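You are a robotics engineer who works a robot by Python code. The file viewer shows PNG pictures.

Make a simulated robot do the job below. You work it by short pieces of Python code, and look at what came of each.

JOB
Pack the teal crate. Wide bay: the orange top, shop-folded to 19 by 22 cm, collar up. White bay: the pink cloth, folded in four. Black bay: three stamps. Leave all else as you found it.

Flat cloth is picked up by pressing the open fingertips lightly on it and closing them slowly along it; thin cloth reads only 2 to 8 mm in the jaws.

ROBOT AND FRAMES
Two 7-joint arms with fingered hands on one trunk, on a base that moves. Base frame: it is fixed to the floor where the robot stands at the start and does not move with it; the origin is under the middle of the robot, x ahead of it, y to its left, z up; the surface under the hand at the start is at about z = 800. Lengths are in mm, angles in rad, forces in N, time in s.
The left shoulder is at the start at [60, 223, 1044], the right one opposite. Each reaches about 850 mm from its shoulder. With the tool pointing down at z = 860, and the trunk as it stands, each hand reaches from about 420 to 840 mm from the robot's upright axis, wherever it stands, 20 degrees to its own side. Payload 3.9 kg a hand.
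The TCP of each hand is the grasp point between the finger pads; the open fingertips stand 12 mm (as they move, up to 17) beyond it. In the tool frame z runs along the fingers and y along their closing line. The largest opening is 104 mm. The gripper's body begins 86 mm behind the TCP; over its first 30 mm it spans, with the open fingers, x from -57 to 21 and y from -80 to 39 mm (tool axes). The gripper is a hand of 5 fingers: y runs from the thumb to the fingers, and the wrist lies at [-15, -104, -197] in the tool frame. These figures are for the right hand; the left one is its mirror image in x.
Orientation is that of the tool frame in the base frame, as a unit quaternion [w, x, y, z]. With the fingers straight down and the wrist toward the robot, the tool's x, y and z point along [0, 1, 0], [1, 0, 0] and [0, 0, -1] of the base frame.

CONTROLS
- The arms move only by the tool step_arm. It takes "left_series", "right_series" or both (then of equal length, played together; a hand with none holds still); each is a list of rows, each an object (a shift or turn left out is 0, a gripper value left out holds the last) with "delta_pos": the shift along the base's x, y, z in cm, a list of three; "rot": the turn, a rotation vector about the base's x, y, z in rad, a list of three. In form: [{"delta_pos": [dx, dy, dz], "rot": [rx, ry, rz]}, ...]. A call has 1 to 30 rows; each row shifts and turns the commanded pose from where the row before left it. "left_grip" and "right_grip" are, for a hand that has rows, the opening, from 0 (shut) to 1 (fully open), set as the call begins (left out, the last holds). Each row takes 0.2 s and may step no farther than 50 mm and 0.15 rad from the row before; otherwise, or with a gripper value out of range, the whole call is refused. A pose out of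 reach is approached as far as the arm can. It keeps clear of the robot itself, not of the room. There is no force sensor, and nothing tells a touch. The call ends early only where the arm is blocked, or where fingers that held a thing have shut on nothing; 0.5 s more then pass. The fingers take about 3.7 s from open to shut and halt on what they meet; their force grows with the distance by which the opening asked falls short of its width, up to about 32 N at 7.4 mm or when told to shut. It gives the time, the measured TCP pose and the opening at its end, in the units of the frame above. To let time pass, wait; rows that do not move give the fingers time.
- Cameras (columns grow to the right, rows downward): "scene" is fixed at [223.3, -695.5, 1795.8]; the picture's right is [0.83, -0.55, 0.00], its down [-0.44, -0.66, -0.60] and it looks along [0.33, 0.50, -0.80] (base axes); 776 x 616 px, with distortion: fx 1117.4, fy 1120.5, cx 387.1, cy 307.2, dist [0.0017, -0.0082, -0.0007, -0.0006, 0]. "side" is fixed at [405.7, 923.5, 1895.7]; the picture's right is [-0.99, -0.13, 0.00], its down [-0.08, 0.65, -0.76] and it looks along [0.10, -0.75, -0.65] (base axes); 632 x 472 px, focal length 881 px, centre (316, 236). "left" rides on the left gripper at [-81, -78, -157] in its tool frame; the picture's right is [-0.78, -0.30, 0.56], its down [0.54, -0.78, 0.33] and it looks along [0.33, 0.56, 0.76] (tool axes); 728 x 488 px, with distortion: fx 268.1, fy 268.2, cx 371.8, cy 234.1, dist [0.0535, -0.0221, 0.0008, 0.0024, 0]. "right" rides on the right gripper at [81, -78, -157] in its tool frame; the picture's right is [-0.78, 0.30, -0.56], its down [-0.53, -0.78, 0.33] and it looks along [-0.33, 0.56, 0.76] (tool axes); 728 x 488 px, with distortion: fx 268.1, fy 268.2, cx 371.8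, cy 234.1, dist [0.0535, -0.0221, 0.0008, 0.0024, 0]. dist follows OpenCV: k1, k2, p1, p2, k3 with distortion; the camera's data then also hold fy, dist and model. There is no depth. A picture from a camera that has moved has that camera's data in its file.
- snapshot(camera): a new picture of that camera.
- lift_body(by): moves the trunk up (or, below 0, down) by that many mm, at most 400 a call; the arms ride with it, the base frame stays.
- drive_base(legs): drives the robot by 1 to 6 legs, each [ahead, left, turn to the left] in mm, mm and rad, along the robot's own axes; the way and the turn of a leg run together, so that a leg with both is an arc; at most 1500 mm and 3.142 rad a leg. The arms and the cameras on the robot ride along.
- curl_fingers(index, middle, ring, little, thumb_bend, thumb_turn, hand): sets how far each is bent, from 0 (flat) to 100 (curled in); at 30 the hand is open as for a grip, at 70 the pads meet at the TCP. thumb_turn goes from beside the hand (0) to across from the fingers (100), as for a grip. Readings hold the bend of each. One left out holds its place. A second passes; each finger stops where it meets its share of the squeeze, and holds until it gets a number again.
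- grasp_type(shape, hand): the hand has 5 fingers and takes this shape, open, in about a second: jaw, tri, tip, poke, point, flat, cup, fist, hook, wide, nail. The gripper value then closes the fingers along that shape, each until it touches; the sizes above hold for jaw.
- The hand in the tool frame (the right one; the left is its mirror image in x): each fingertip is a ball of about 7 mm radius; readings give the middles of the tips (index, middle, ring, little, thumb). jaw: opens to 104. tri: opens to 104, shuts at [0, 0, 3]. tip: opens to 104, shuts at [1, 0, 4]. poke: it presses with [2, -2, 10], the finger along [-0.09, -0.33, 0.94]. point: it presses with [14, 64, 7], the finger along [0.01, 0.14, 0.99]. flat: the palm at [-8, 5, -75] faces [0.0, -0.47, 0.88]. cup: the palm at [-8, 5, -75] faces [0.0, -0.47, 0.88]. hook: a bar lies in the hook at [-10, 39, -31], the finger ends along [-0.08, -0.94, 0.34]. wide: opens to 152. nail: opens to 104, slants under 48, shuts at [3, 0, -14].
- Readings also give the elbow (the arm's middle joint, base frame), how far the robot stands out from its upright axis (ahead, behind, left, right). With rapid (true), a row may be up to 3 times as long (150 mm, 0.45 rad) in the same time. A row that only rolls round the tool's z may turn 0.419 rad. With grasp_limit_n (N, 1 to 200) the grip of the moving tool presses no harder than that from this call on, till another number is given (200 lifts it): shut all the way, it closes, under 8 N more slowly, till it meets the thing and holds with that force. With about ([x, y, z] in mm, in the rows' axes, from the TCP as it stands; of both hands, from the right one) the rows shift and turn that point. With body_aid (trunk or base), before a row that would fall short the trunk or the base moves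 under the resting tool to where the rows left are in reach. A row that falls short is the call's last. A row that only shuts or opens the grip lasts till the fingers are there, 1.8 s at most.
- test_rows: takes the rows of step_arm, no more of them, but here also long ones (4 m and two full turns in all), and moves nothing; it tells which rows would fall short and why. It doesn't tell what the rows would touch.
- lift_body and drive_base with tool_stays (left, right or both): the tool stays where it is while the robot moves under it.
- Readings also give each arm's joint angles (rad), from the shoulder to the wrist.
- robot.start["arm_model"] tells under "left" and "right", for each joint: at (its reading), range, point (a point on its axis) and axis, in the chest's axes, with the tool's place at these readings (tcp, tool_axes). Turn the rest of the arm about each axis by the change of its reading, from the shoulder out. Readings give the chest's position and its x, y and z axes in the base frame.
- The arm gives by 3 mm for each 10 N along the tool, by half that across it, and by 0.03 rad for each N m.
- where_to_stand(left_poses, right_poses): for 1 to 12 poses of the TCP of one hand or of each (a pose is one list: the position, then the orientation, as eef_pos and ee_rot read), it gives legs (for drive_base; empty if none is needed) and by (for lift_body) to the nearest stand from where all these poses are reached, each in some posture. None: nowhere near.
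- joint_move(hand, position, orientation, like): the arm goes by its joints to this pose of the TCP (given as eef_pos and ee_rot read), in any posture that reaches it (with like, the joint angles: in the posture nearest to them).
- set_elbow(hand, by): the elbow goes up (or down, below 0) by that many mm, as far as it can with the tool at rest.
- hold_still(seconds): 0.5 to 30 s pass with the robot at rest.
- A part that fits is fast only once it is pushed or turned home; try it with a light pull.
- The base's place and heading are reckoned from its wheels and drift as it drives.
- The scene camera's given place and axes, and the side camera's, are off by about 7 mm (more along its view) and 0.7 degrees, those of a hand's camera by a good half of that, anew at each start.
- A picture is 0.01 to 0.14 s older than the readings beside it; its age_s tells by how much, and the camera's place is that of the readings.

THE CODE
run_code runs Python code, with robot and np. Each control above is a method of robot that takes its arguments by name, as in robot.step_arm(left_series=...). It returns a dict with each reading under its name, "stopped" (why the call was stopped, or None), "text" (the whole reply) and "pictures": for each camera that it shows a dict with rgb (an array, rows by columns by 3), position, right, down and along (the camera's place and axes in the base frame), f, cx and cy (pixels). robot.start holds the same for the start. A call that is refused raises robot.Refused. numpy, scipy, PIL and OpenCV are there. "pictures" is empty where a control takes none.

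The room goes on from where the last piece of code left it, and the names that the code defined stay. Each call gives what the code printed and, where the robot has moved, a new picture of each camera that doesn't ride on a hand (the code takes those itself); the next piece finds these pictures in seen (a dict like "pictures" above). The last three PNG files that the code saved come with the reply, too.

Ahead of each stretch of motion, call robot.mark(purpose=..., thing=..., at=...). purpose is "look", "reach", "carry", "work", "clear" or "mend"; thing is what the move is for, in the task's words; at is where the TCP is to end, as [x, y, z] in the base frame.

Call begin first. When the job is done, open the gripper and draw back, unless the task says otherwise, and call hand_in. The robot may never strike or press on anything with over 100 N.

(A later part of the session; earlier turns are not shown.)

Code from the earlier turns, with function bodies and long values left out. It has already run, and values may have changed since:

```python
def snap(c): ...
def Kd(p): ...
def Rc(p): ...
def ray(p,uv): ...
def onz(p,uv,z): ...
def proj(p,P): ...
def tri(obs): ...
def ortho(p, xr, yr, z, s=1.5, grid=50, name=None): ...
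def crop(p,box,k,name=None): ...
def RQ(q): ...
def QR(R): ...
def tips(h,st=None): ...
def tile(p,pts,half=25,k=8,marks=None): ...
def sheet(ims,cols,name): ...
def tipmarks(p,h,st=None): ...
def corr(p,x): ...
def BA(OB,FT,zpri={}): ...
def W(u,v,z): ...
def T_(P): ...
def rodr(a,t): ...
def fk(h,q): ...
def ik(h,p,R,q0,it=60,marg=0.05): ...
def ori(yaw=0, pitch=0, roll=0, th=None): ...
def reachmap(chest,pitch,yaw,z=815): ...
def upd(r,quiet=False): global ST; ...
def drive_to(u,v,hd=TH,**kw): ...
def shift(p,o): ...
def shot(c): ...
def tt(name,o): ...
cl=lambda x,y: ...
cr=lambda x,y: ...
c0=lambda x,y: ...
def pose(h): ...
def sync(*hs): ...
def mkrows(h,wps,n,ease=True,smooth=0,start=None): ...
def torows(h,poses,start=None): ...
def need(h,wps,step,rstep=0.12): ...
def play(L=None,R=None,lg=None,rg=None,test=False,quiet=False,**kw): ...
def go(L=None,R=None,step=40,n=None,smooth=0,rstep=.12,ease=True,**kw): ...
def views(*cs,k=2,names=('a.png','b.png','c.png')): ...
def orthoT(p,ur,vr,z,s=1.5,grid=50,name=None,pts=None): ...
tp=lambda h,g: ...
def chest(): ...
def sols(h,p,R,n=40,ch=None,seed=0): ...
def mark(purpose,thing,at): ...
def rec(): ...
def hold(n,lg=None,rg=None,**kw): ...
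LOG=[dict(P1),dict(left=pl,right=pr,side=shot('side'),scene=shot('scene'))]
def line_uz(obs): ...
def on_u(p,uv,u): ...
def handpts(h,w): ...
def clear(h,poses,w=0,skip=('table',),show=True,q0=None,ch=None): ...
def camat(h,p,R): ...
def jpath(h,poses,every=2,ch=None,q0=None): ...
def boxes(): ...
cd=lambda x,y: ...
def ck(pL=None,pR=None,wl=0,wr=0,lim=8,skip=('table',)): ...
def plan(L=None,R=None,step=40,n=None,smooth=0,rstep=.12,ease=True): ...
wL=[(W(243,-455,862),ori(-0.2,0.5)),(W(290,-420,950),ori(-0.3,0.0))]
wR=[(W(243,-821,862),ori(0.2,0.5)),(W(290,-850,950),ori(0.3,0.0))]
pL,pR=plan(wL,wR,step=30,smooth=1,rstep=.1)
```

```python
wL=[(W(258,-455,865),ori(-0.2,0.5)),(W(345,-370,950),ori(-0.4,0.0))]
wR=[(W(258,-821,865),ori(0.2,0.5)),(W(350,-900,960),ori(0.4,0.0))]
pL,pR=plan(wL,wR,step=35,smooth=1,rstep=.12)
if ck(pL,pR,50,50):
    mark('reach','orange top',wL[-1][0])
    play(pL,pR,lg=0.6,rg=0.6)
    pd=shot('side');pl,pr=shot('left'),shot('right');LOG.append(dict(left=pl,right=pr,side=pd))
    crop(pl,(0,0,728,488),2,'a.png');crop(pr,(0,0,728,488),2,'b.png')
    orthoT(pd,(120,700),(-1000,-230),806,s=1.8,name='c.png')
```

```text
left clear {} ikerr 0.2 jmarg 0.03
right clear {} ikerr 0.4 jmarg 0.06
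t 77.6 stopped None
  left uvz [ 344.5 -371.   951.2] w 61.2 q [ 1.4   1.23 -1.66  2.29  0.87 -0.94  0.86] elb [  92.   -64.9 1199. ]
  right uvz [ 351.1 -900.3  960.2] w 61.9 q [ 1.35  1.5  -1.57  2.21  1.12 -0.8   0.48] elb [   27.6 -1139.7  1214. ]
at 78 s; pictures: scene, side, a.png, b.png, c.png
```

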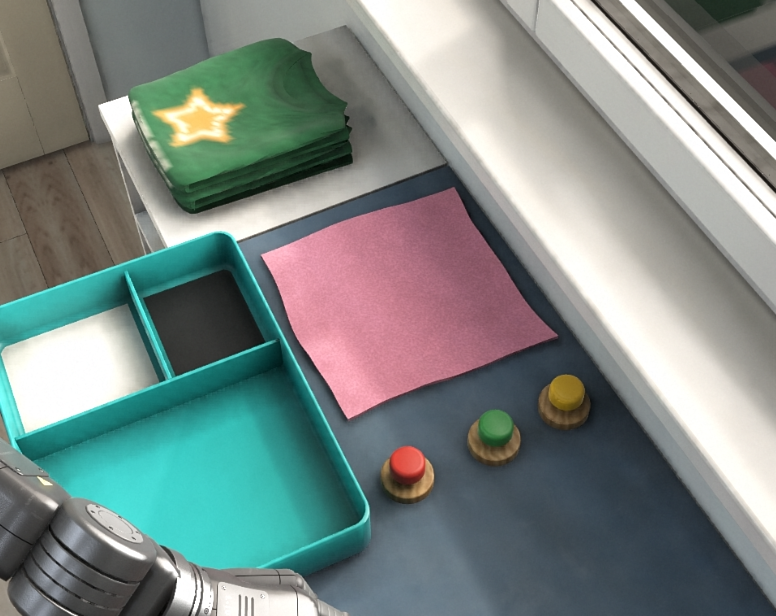

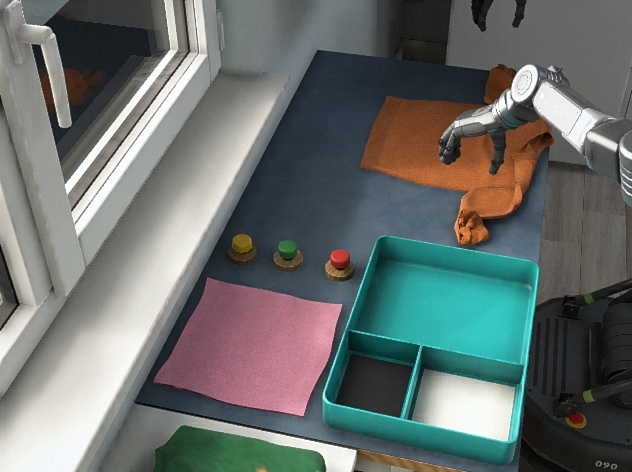

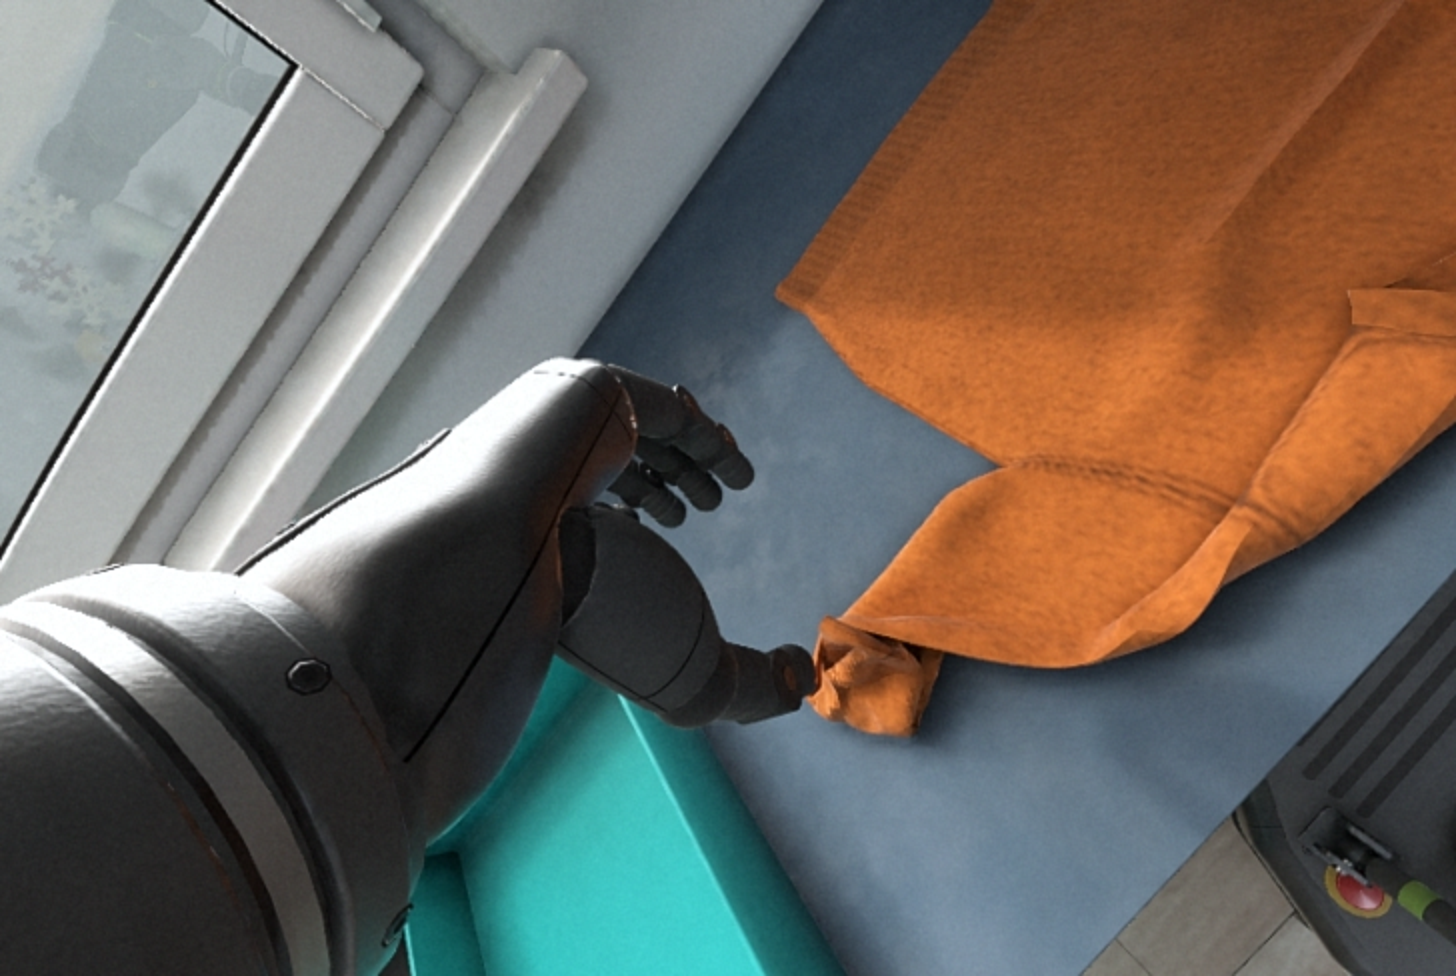

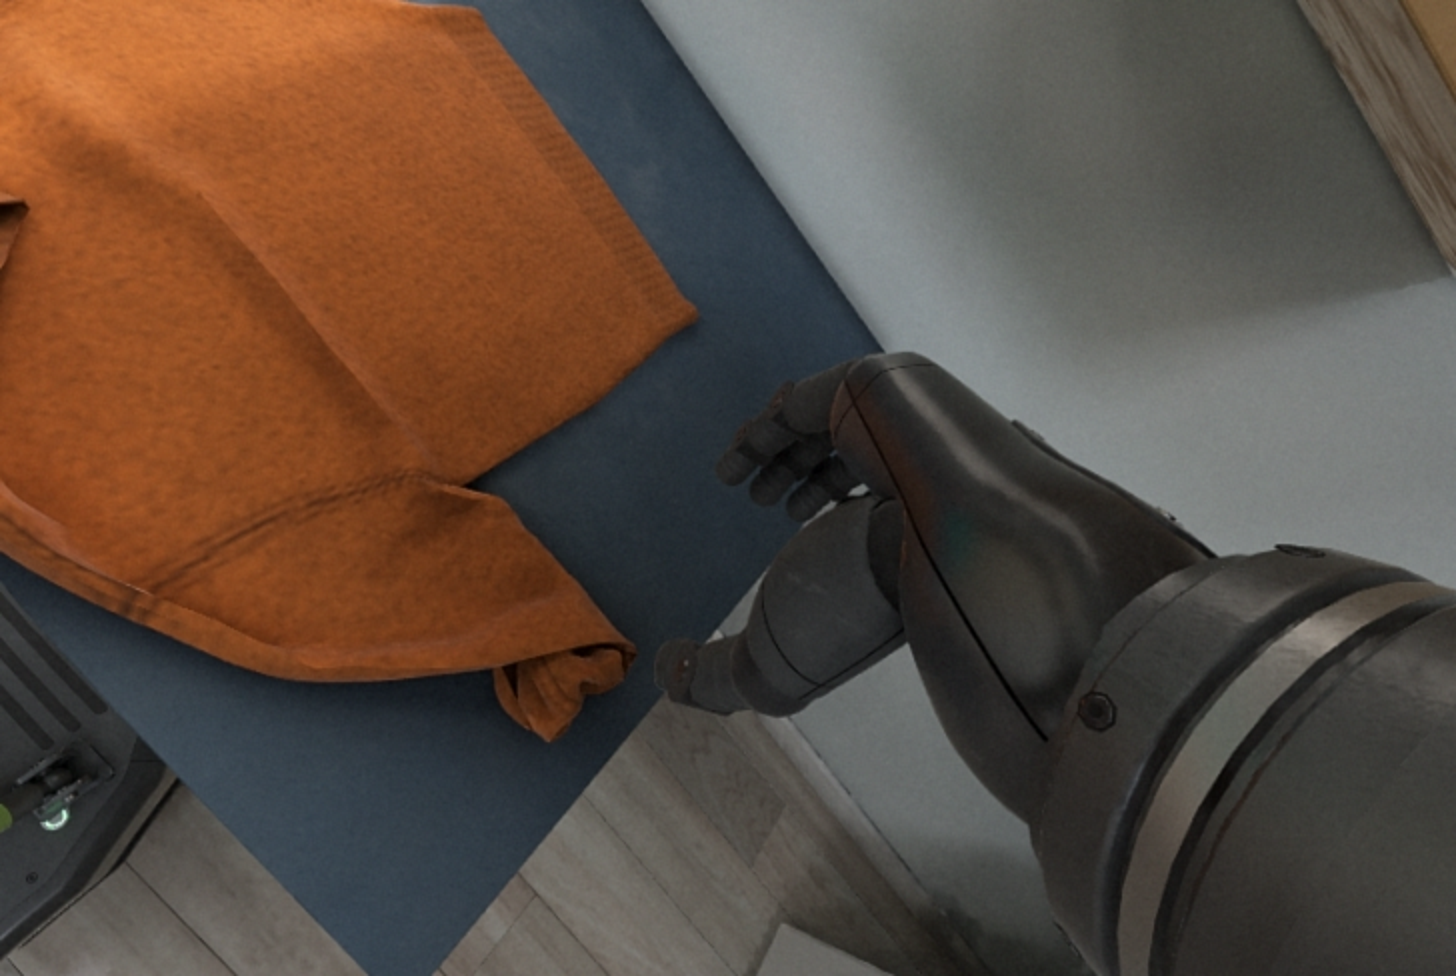

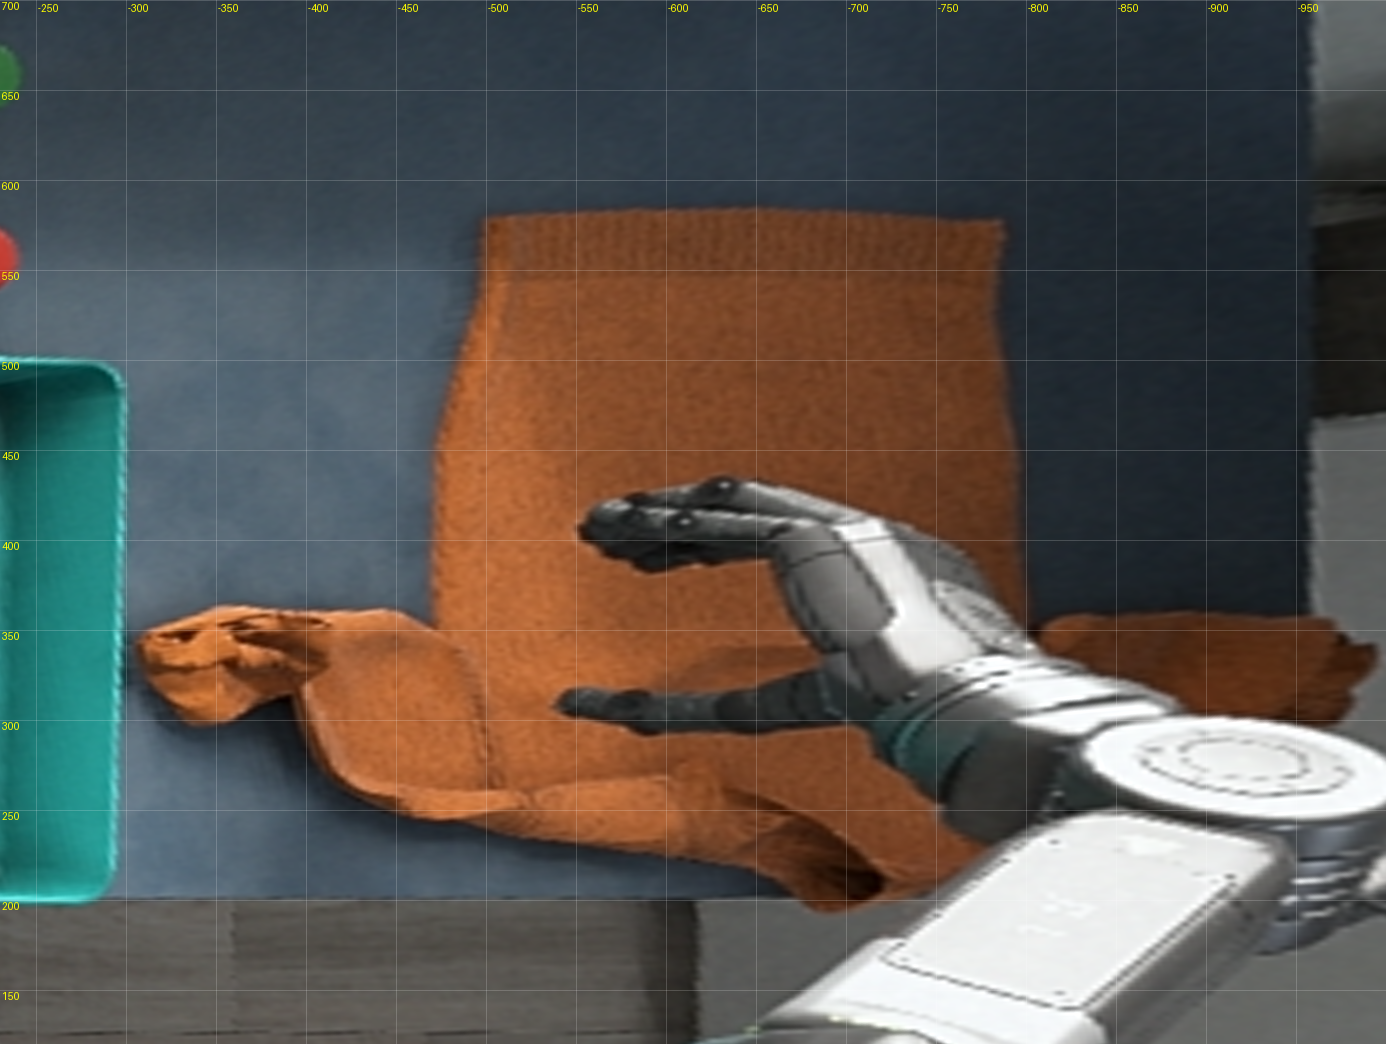

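```python
a=crop(pd,(440,100,570,260),6);b=crop(pl,(560,110,728,340),4);sheet([a,b],2,'a.png')
a=crop(pl,(385,285,490,385),8);b=crop(pr,(225,290,335,385),8);sheet([a,b],2,'b.png')
orthoT(pl,(180,620),(-750,-280),808,s=2.4,name='c.png')
```

```text
at 78 s; pictures: a.png, b.png, c.png
```

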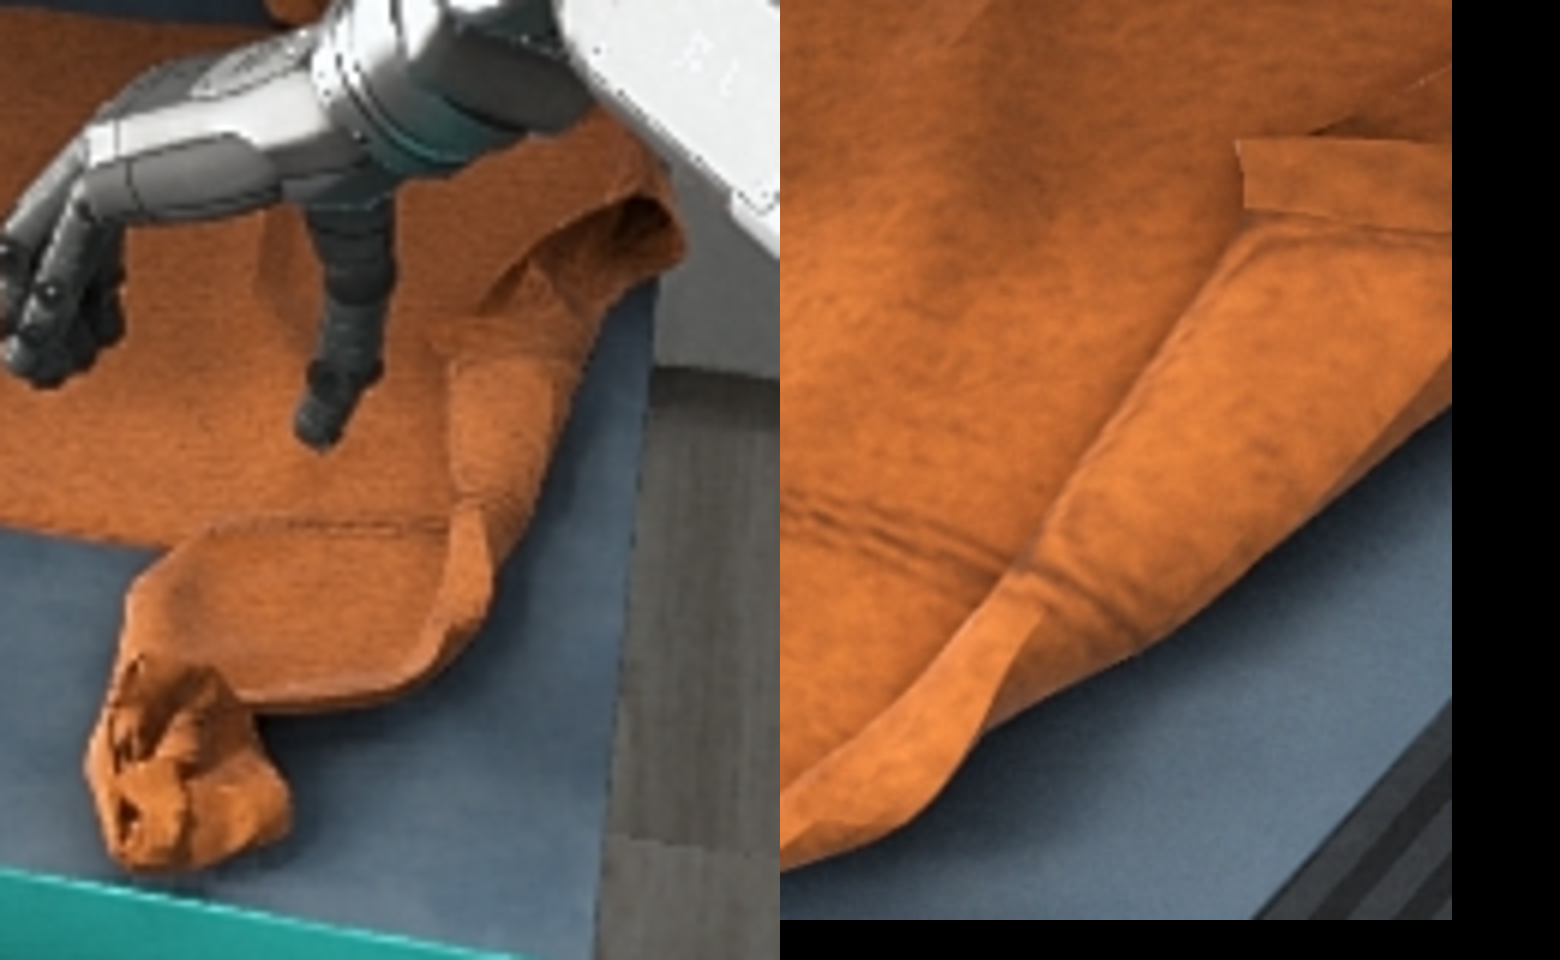

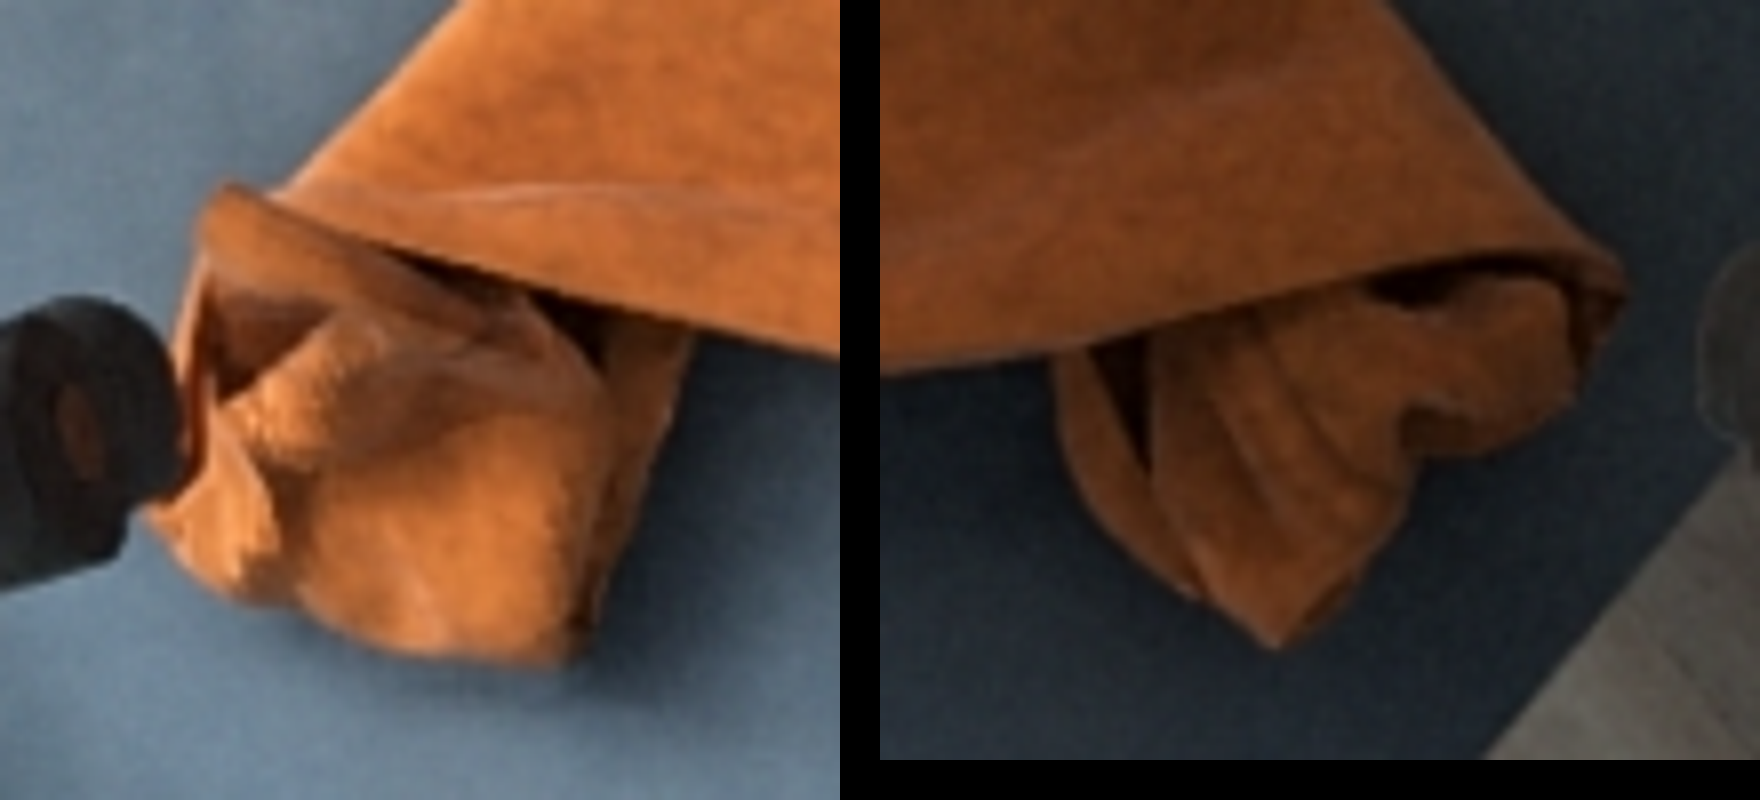

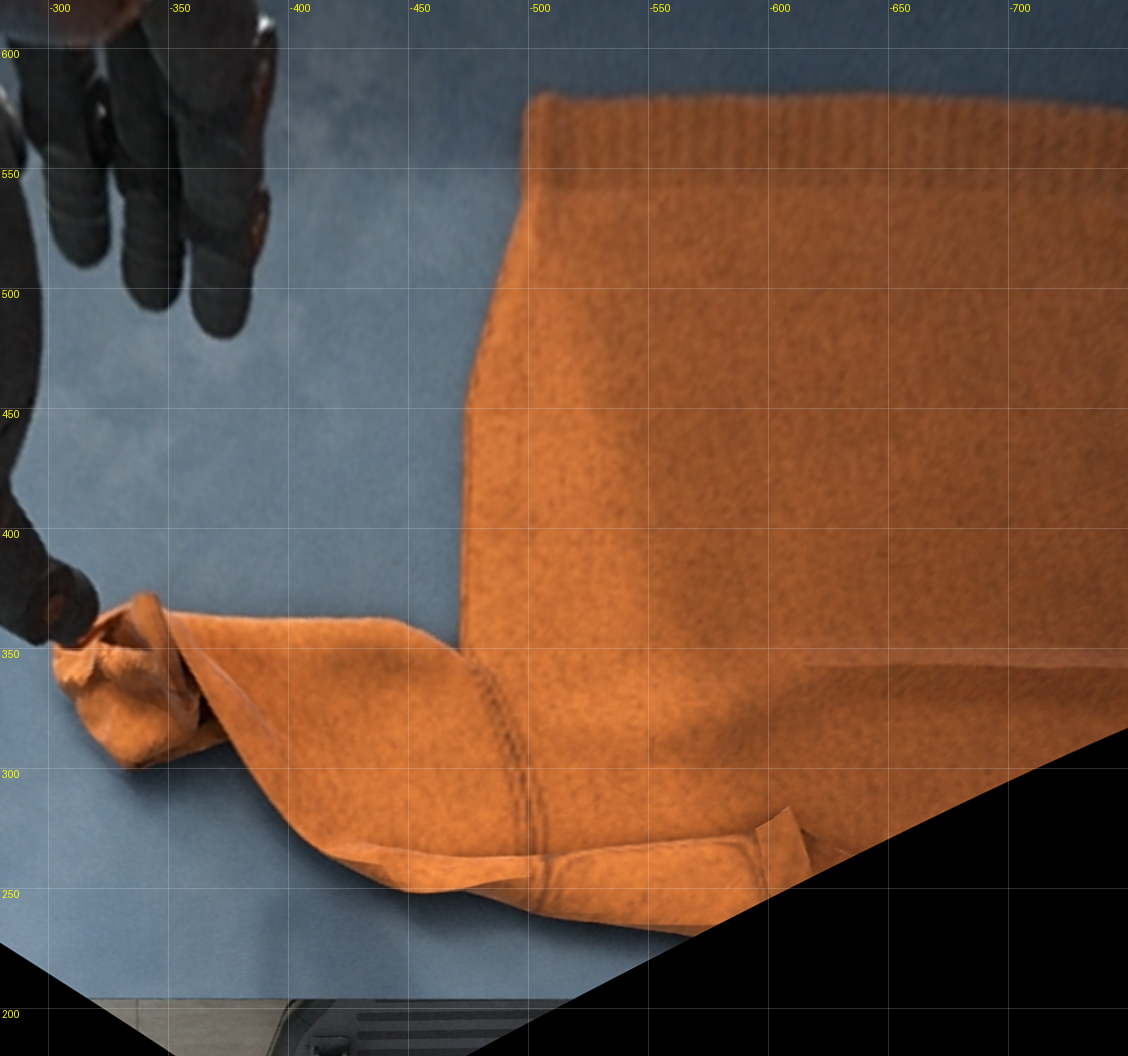

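```python
cl=lambda x,y:(560+(x-780)/4-.5,110+y/4-.5);cd=lambda x,y:(440+x/6-.5,100+y/6-.5)
tt('collar tip',[(pl,cl(1237,141)),(pd,cd(430,343))])
tt('neck pt',[(pl,cl(1247,222)),(pd,cd(449,365))])
tt('shoulder pt',[(pl,cl(1018,572)),(pd,cd(453,500))])
tt('armpit',[(pl,(500,233)),(pd,cd(172,548))])
tt('hem corner',[(pl,(388,146)),(pr,(240,4)),(pd,(360.5,166.5))])
tt('hem corner R',[(pr,(349,158)),(pd,(387,96))])
cb=lambda x,y:(385+x/8-.5,285+y/8-.5)
tt('cuff top',[(pl,cb(228,185)),(pd,cd(135,655))])
tt('cuff near',[(pl,cb(575,660)),(pd,cd(290,830))])
for yaw in(-0.4,-0.8):
    w=[(W(315,-585,860),ori(yaw,0)),(W(305,-585,819),None),(W(200,-575,819),None),(W(215,-560,870),None)]
    pL,_=plan(w,step=40);print(yaw,ck(pL,None))
```

```text
collar tip uvz [ 279.9 -605.5  811. ] [3.3, 3.3]
neck pt uvz [ 270.7 -587.7  814.4] [1.4, 1.4]
shoulder pt uvz [ 261.6 -502.   820.3] [0.2, 0.2]
armpit uvz [ 349.8 -471.4  806.6] [0.3, 0.3]
hem corner uvz [ 580.6 -504.2  805.4] [1.0, 3.7, 3.1]
hem corner R uvz [ 575.9 -783.8  806.2] [0.3, 0.3]
cuff top uvz [ 352.4 -354.8  852.4] [0.3, 0.3]
cuff near uvz [ 297.5 -334.1  809. ] [0.9, 0.9]
left clear {'crate': (110, 9, 25)} ikerr 0.0 jmarg 0.09
-0.4 True
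left clear {} ikerr 0.0 jmarg 0.1
-0.8 True
at 78 s; pictures: scene, side
```

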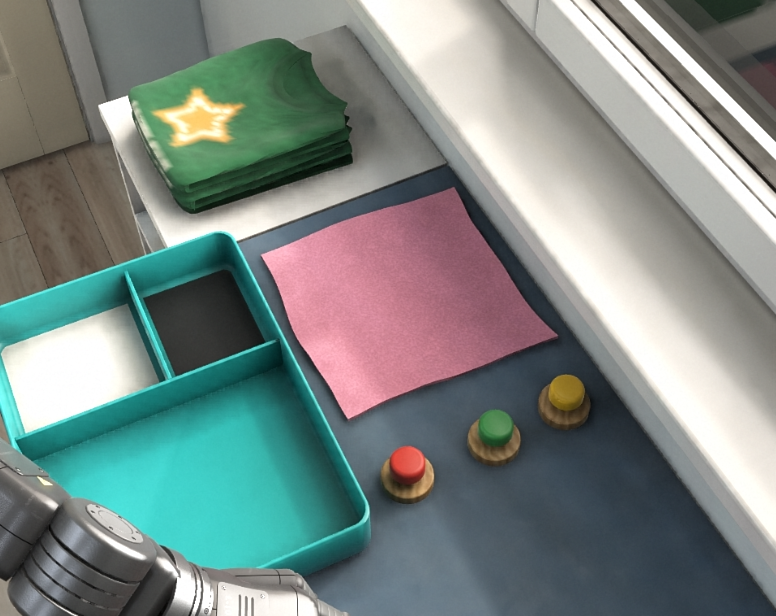

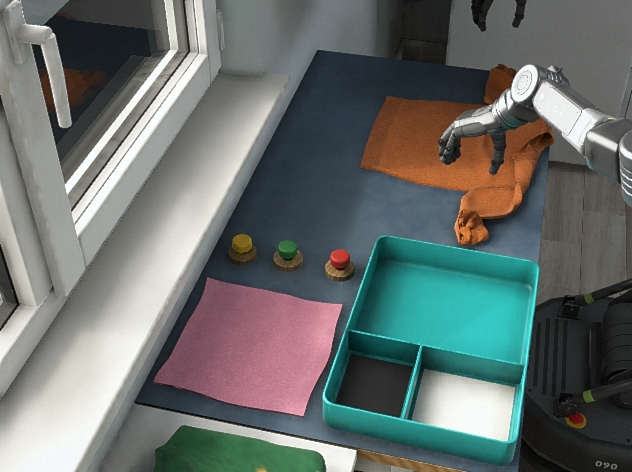

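```python
w=[(W(322,-545,870),ori(-0.3,0)),(W(308,-565,817.5),None)]
pL,_=plan(w,step=35,smooth=1)
mark('work','orange top',W(198,-572,818))
if ck(pL,None,30):
    play(pL,None,lg=0.15)
    pL,_=plan([(W(198,-572,817.5),None),(W(196,-560,860),None)],step=18,smooth=1)
    if ck(pL,None,15):
        play(pL,None)
        pd=shot('side');pl,pr=views('left','right');crop(pd,(340,50,580,260),5,'c.png')
```

```text
left clear {} ikerr 0.0 jmarg 0.21
t 79.9 stopped None
  left uvz [ 307.8 -566.8  818.6] w 14.7 q [ 1.05  0.51 -1.78  2.09  0.28 -1.33  1.49] elb [ 223.1 -223.5 1072. ]
  right uvz [ 351.4 -901.3  960.2] w 61.9 q [ 1.35  1.5  -1.57  2.21  1.12 -0.8   0.49] elb [   27.6 -1139.7  1215. ]
left clear {'crate': (106, 6, 25)} ikerr 0.5 jmarg 0.08
t 82.3 stopped None
  left uvz [ 195.3 -561.6  861.3] w 14.7 q [ 0.96  0.47 -1.84  2.44  0.15 -1.72  1.62] elb [ 211.4 -234.1 1046. ]
  right uvz [ 350.9 -901.2  960.4] w 61.9 q [ 1.35  1.5  -1.57  2.21  1.12 -0.8   0.49] elb [   27.6 -1139.7  1215. ]
at 82 s; pictures: scene, side, a.png, b.png, c.png
```

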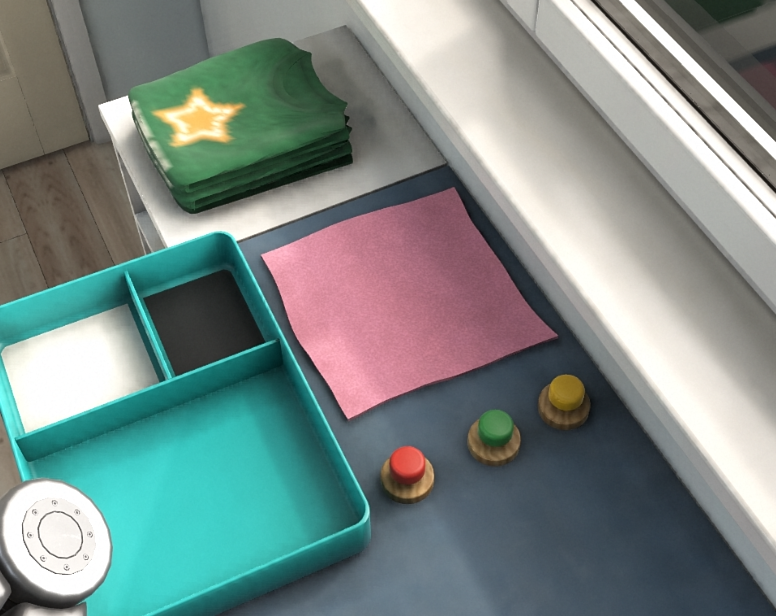

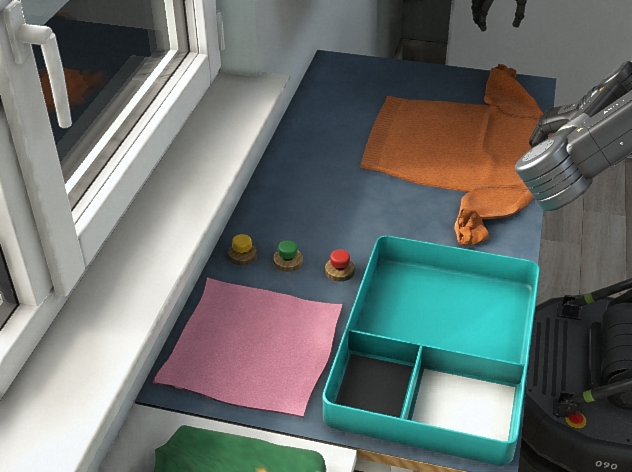

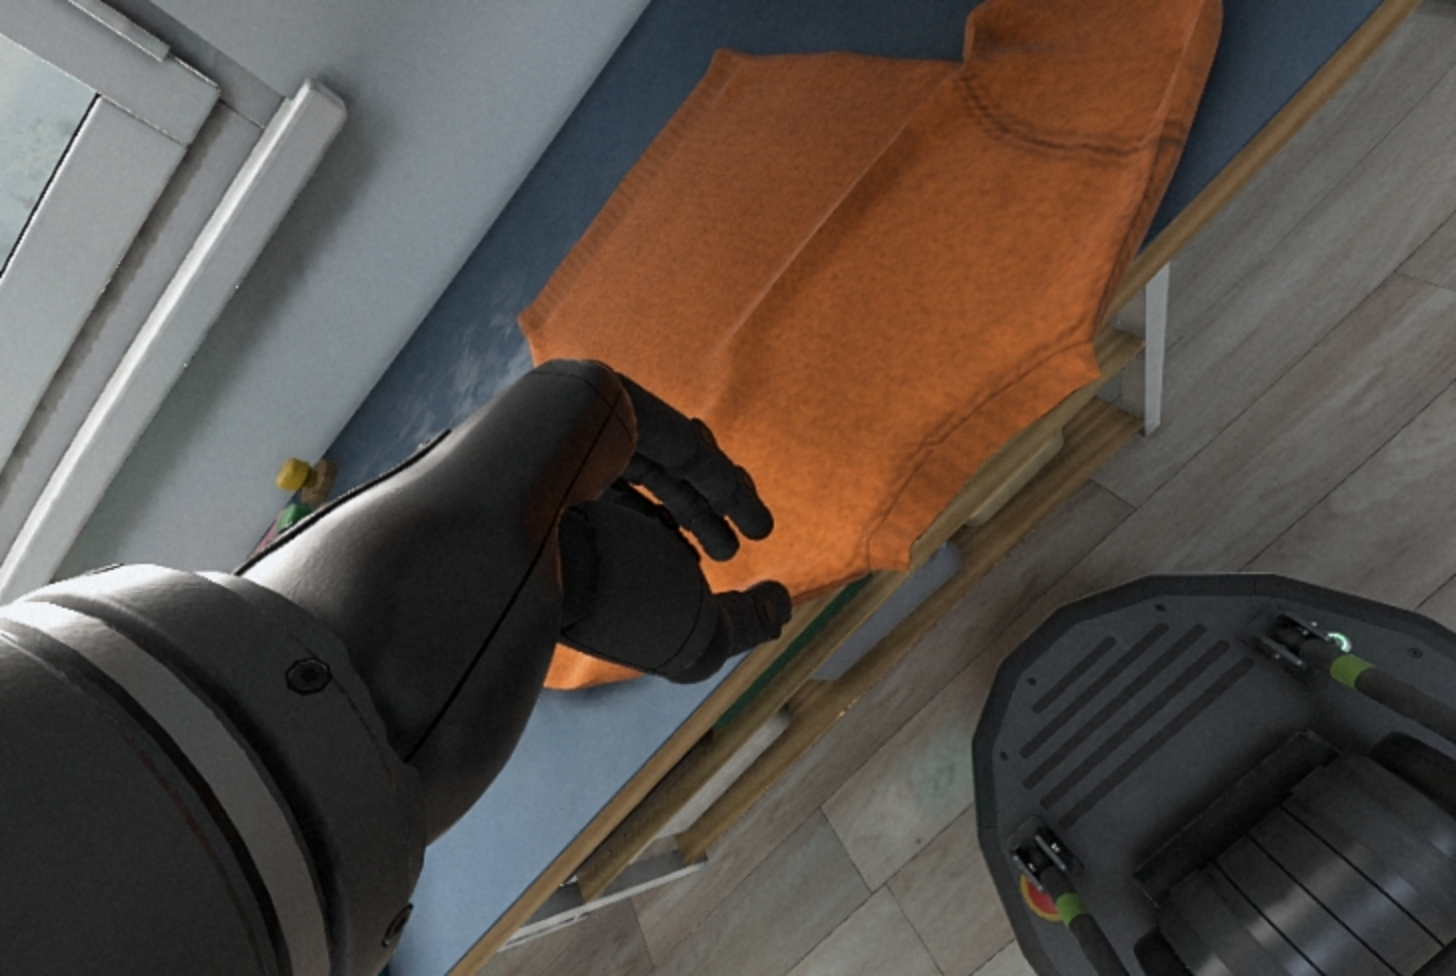

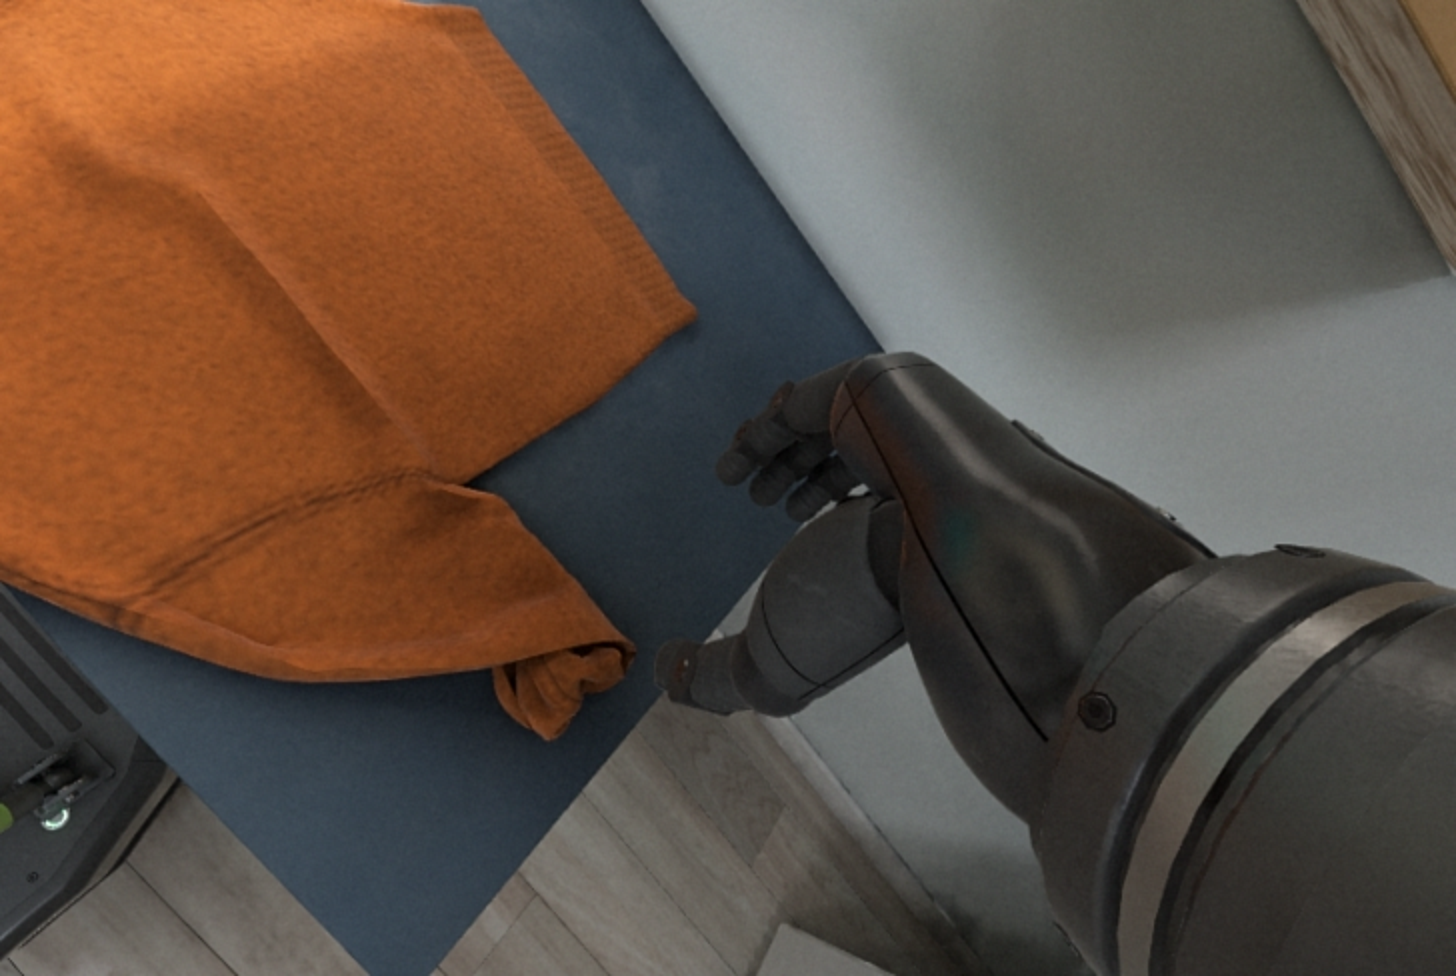

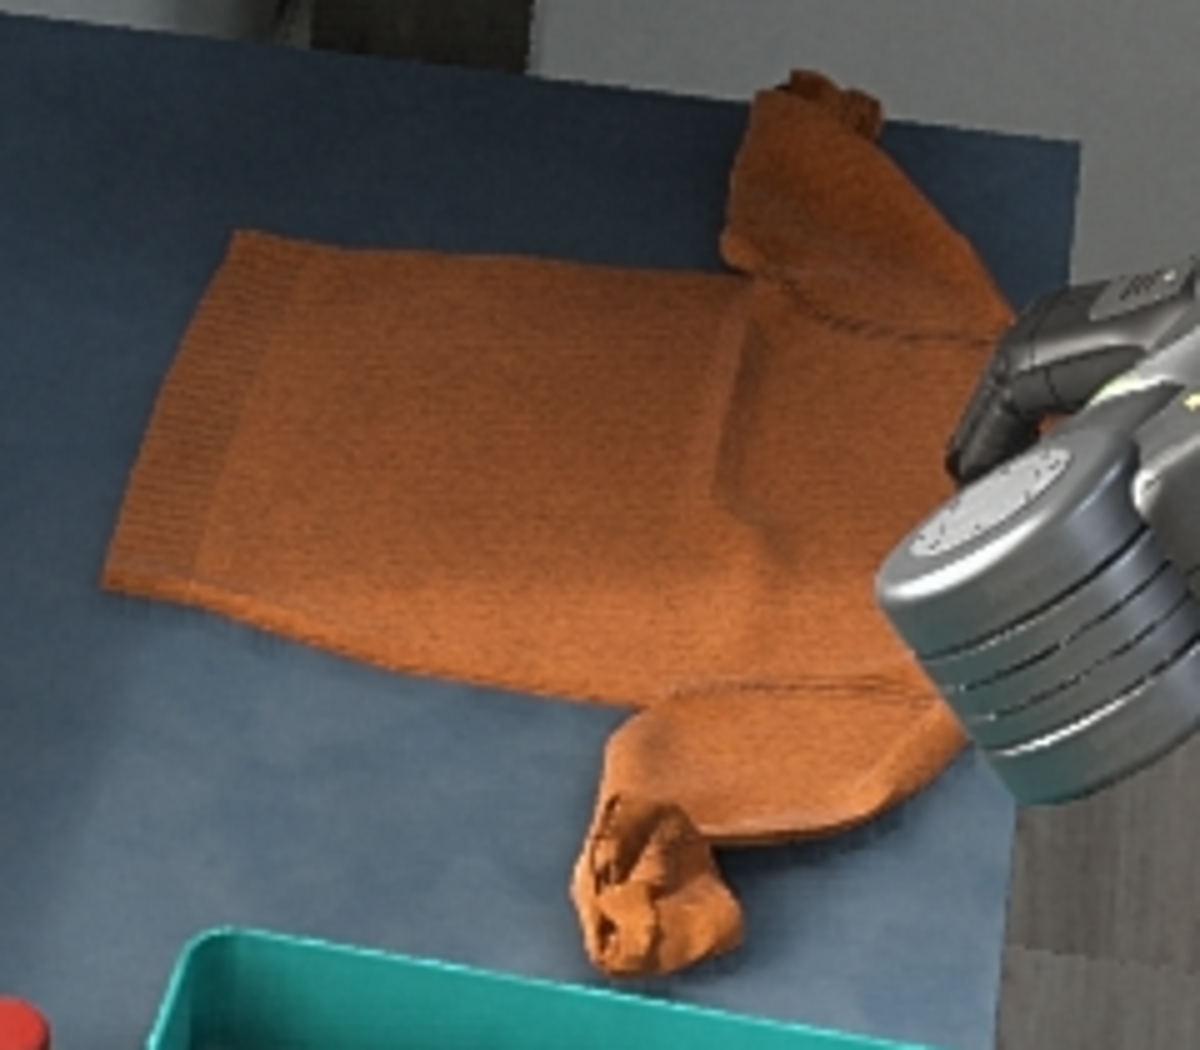

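```python
LOG.append(dict(left=pl,right=pr,side=pd))
orthoT(pl,(130,620),(-900,-440),805,s=2.2,name='c.png')
w=[(W(270,-470,900),ori(-0.2,0)),(W(345,-338,905),ori(0,0))]
pL,_=plan(w,step=40,smooth=1)
if ck(pL,None,60):
    mark('reach','orange top',W(345,-338,836))
    play(pL,None,lg=0.55)
    pl=shot('left');pd=shot('side');crop(pl,(0,0,728,488),2,'a.png')
    a=orthoT(pl,(270,400),(-400,-280),835,s=6,grid=10);b=orthoT(LOG[-2]['left'],(270,400),(-400,-280),835,s=6,grid=10);sheet([a,b],2,'b.png')
```

```text
left clear {'crate': (72, 7, 15)} ikerr 0.0 jmarg 0.03
t 84.3 stopped None
  left uvz [ 344.9 -338.2  906.5] w 57.0 q [ 1.21  1.21 -1.62  2.29  0.57 -1.12  1.31] elb [  91.3  -68.  1175. ]
  right uvz [ 350.9 -900.3  960.8] w 61.9 q [ 1.35  1.5  -1.57  2.21  1.13 -0.8   0.48] elb [   26.6 -1139.8  1214. ]
at 84 s; pictures: scene, side, c.png, a.png, b.png
```

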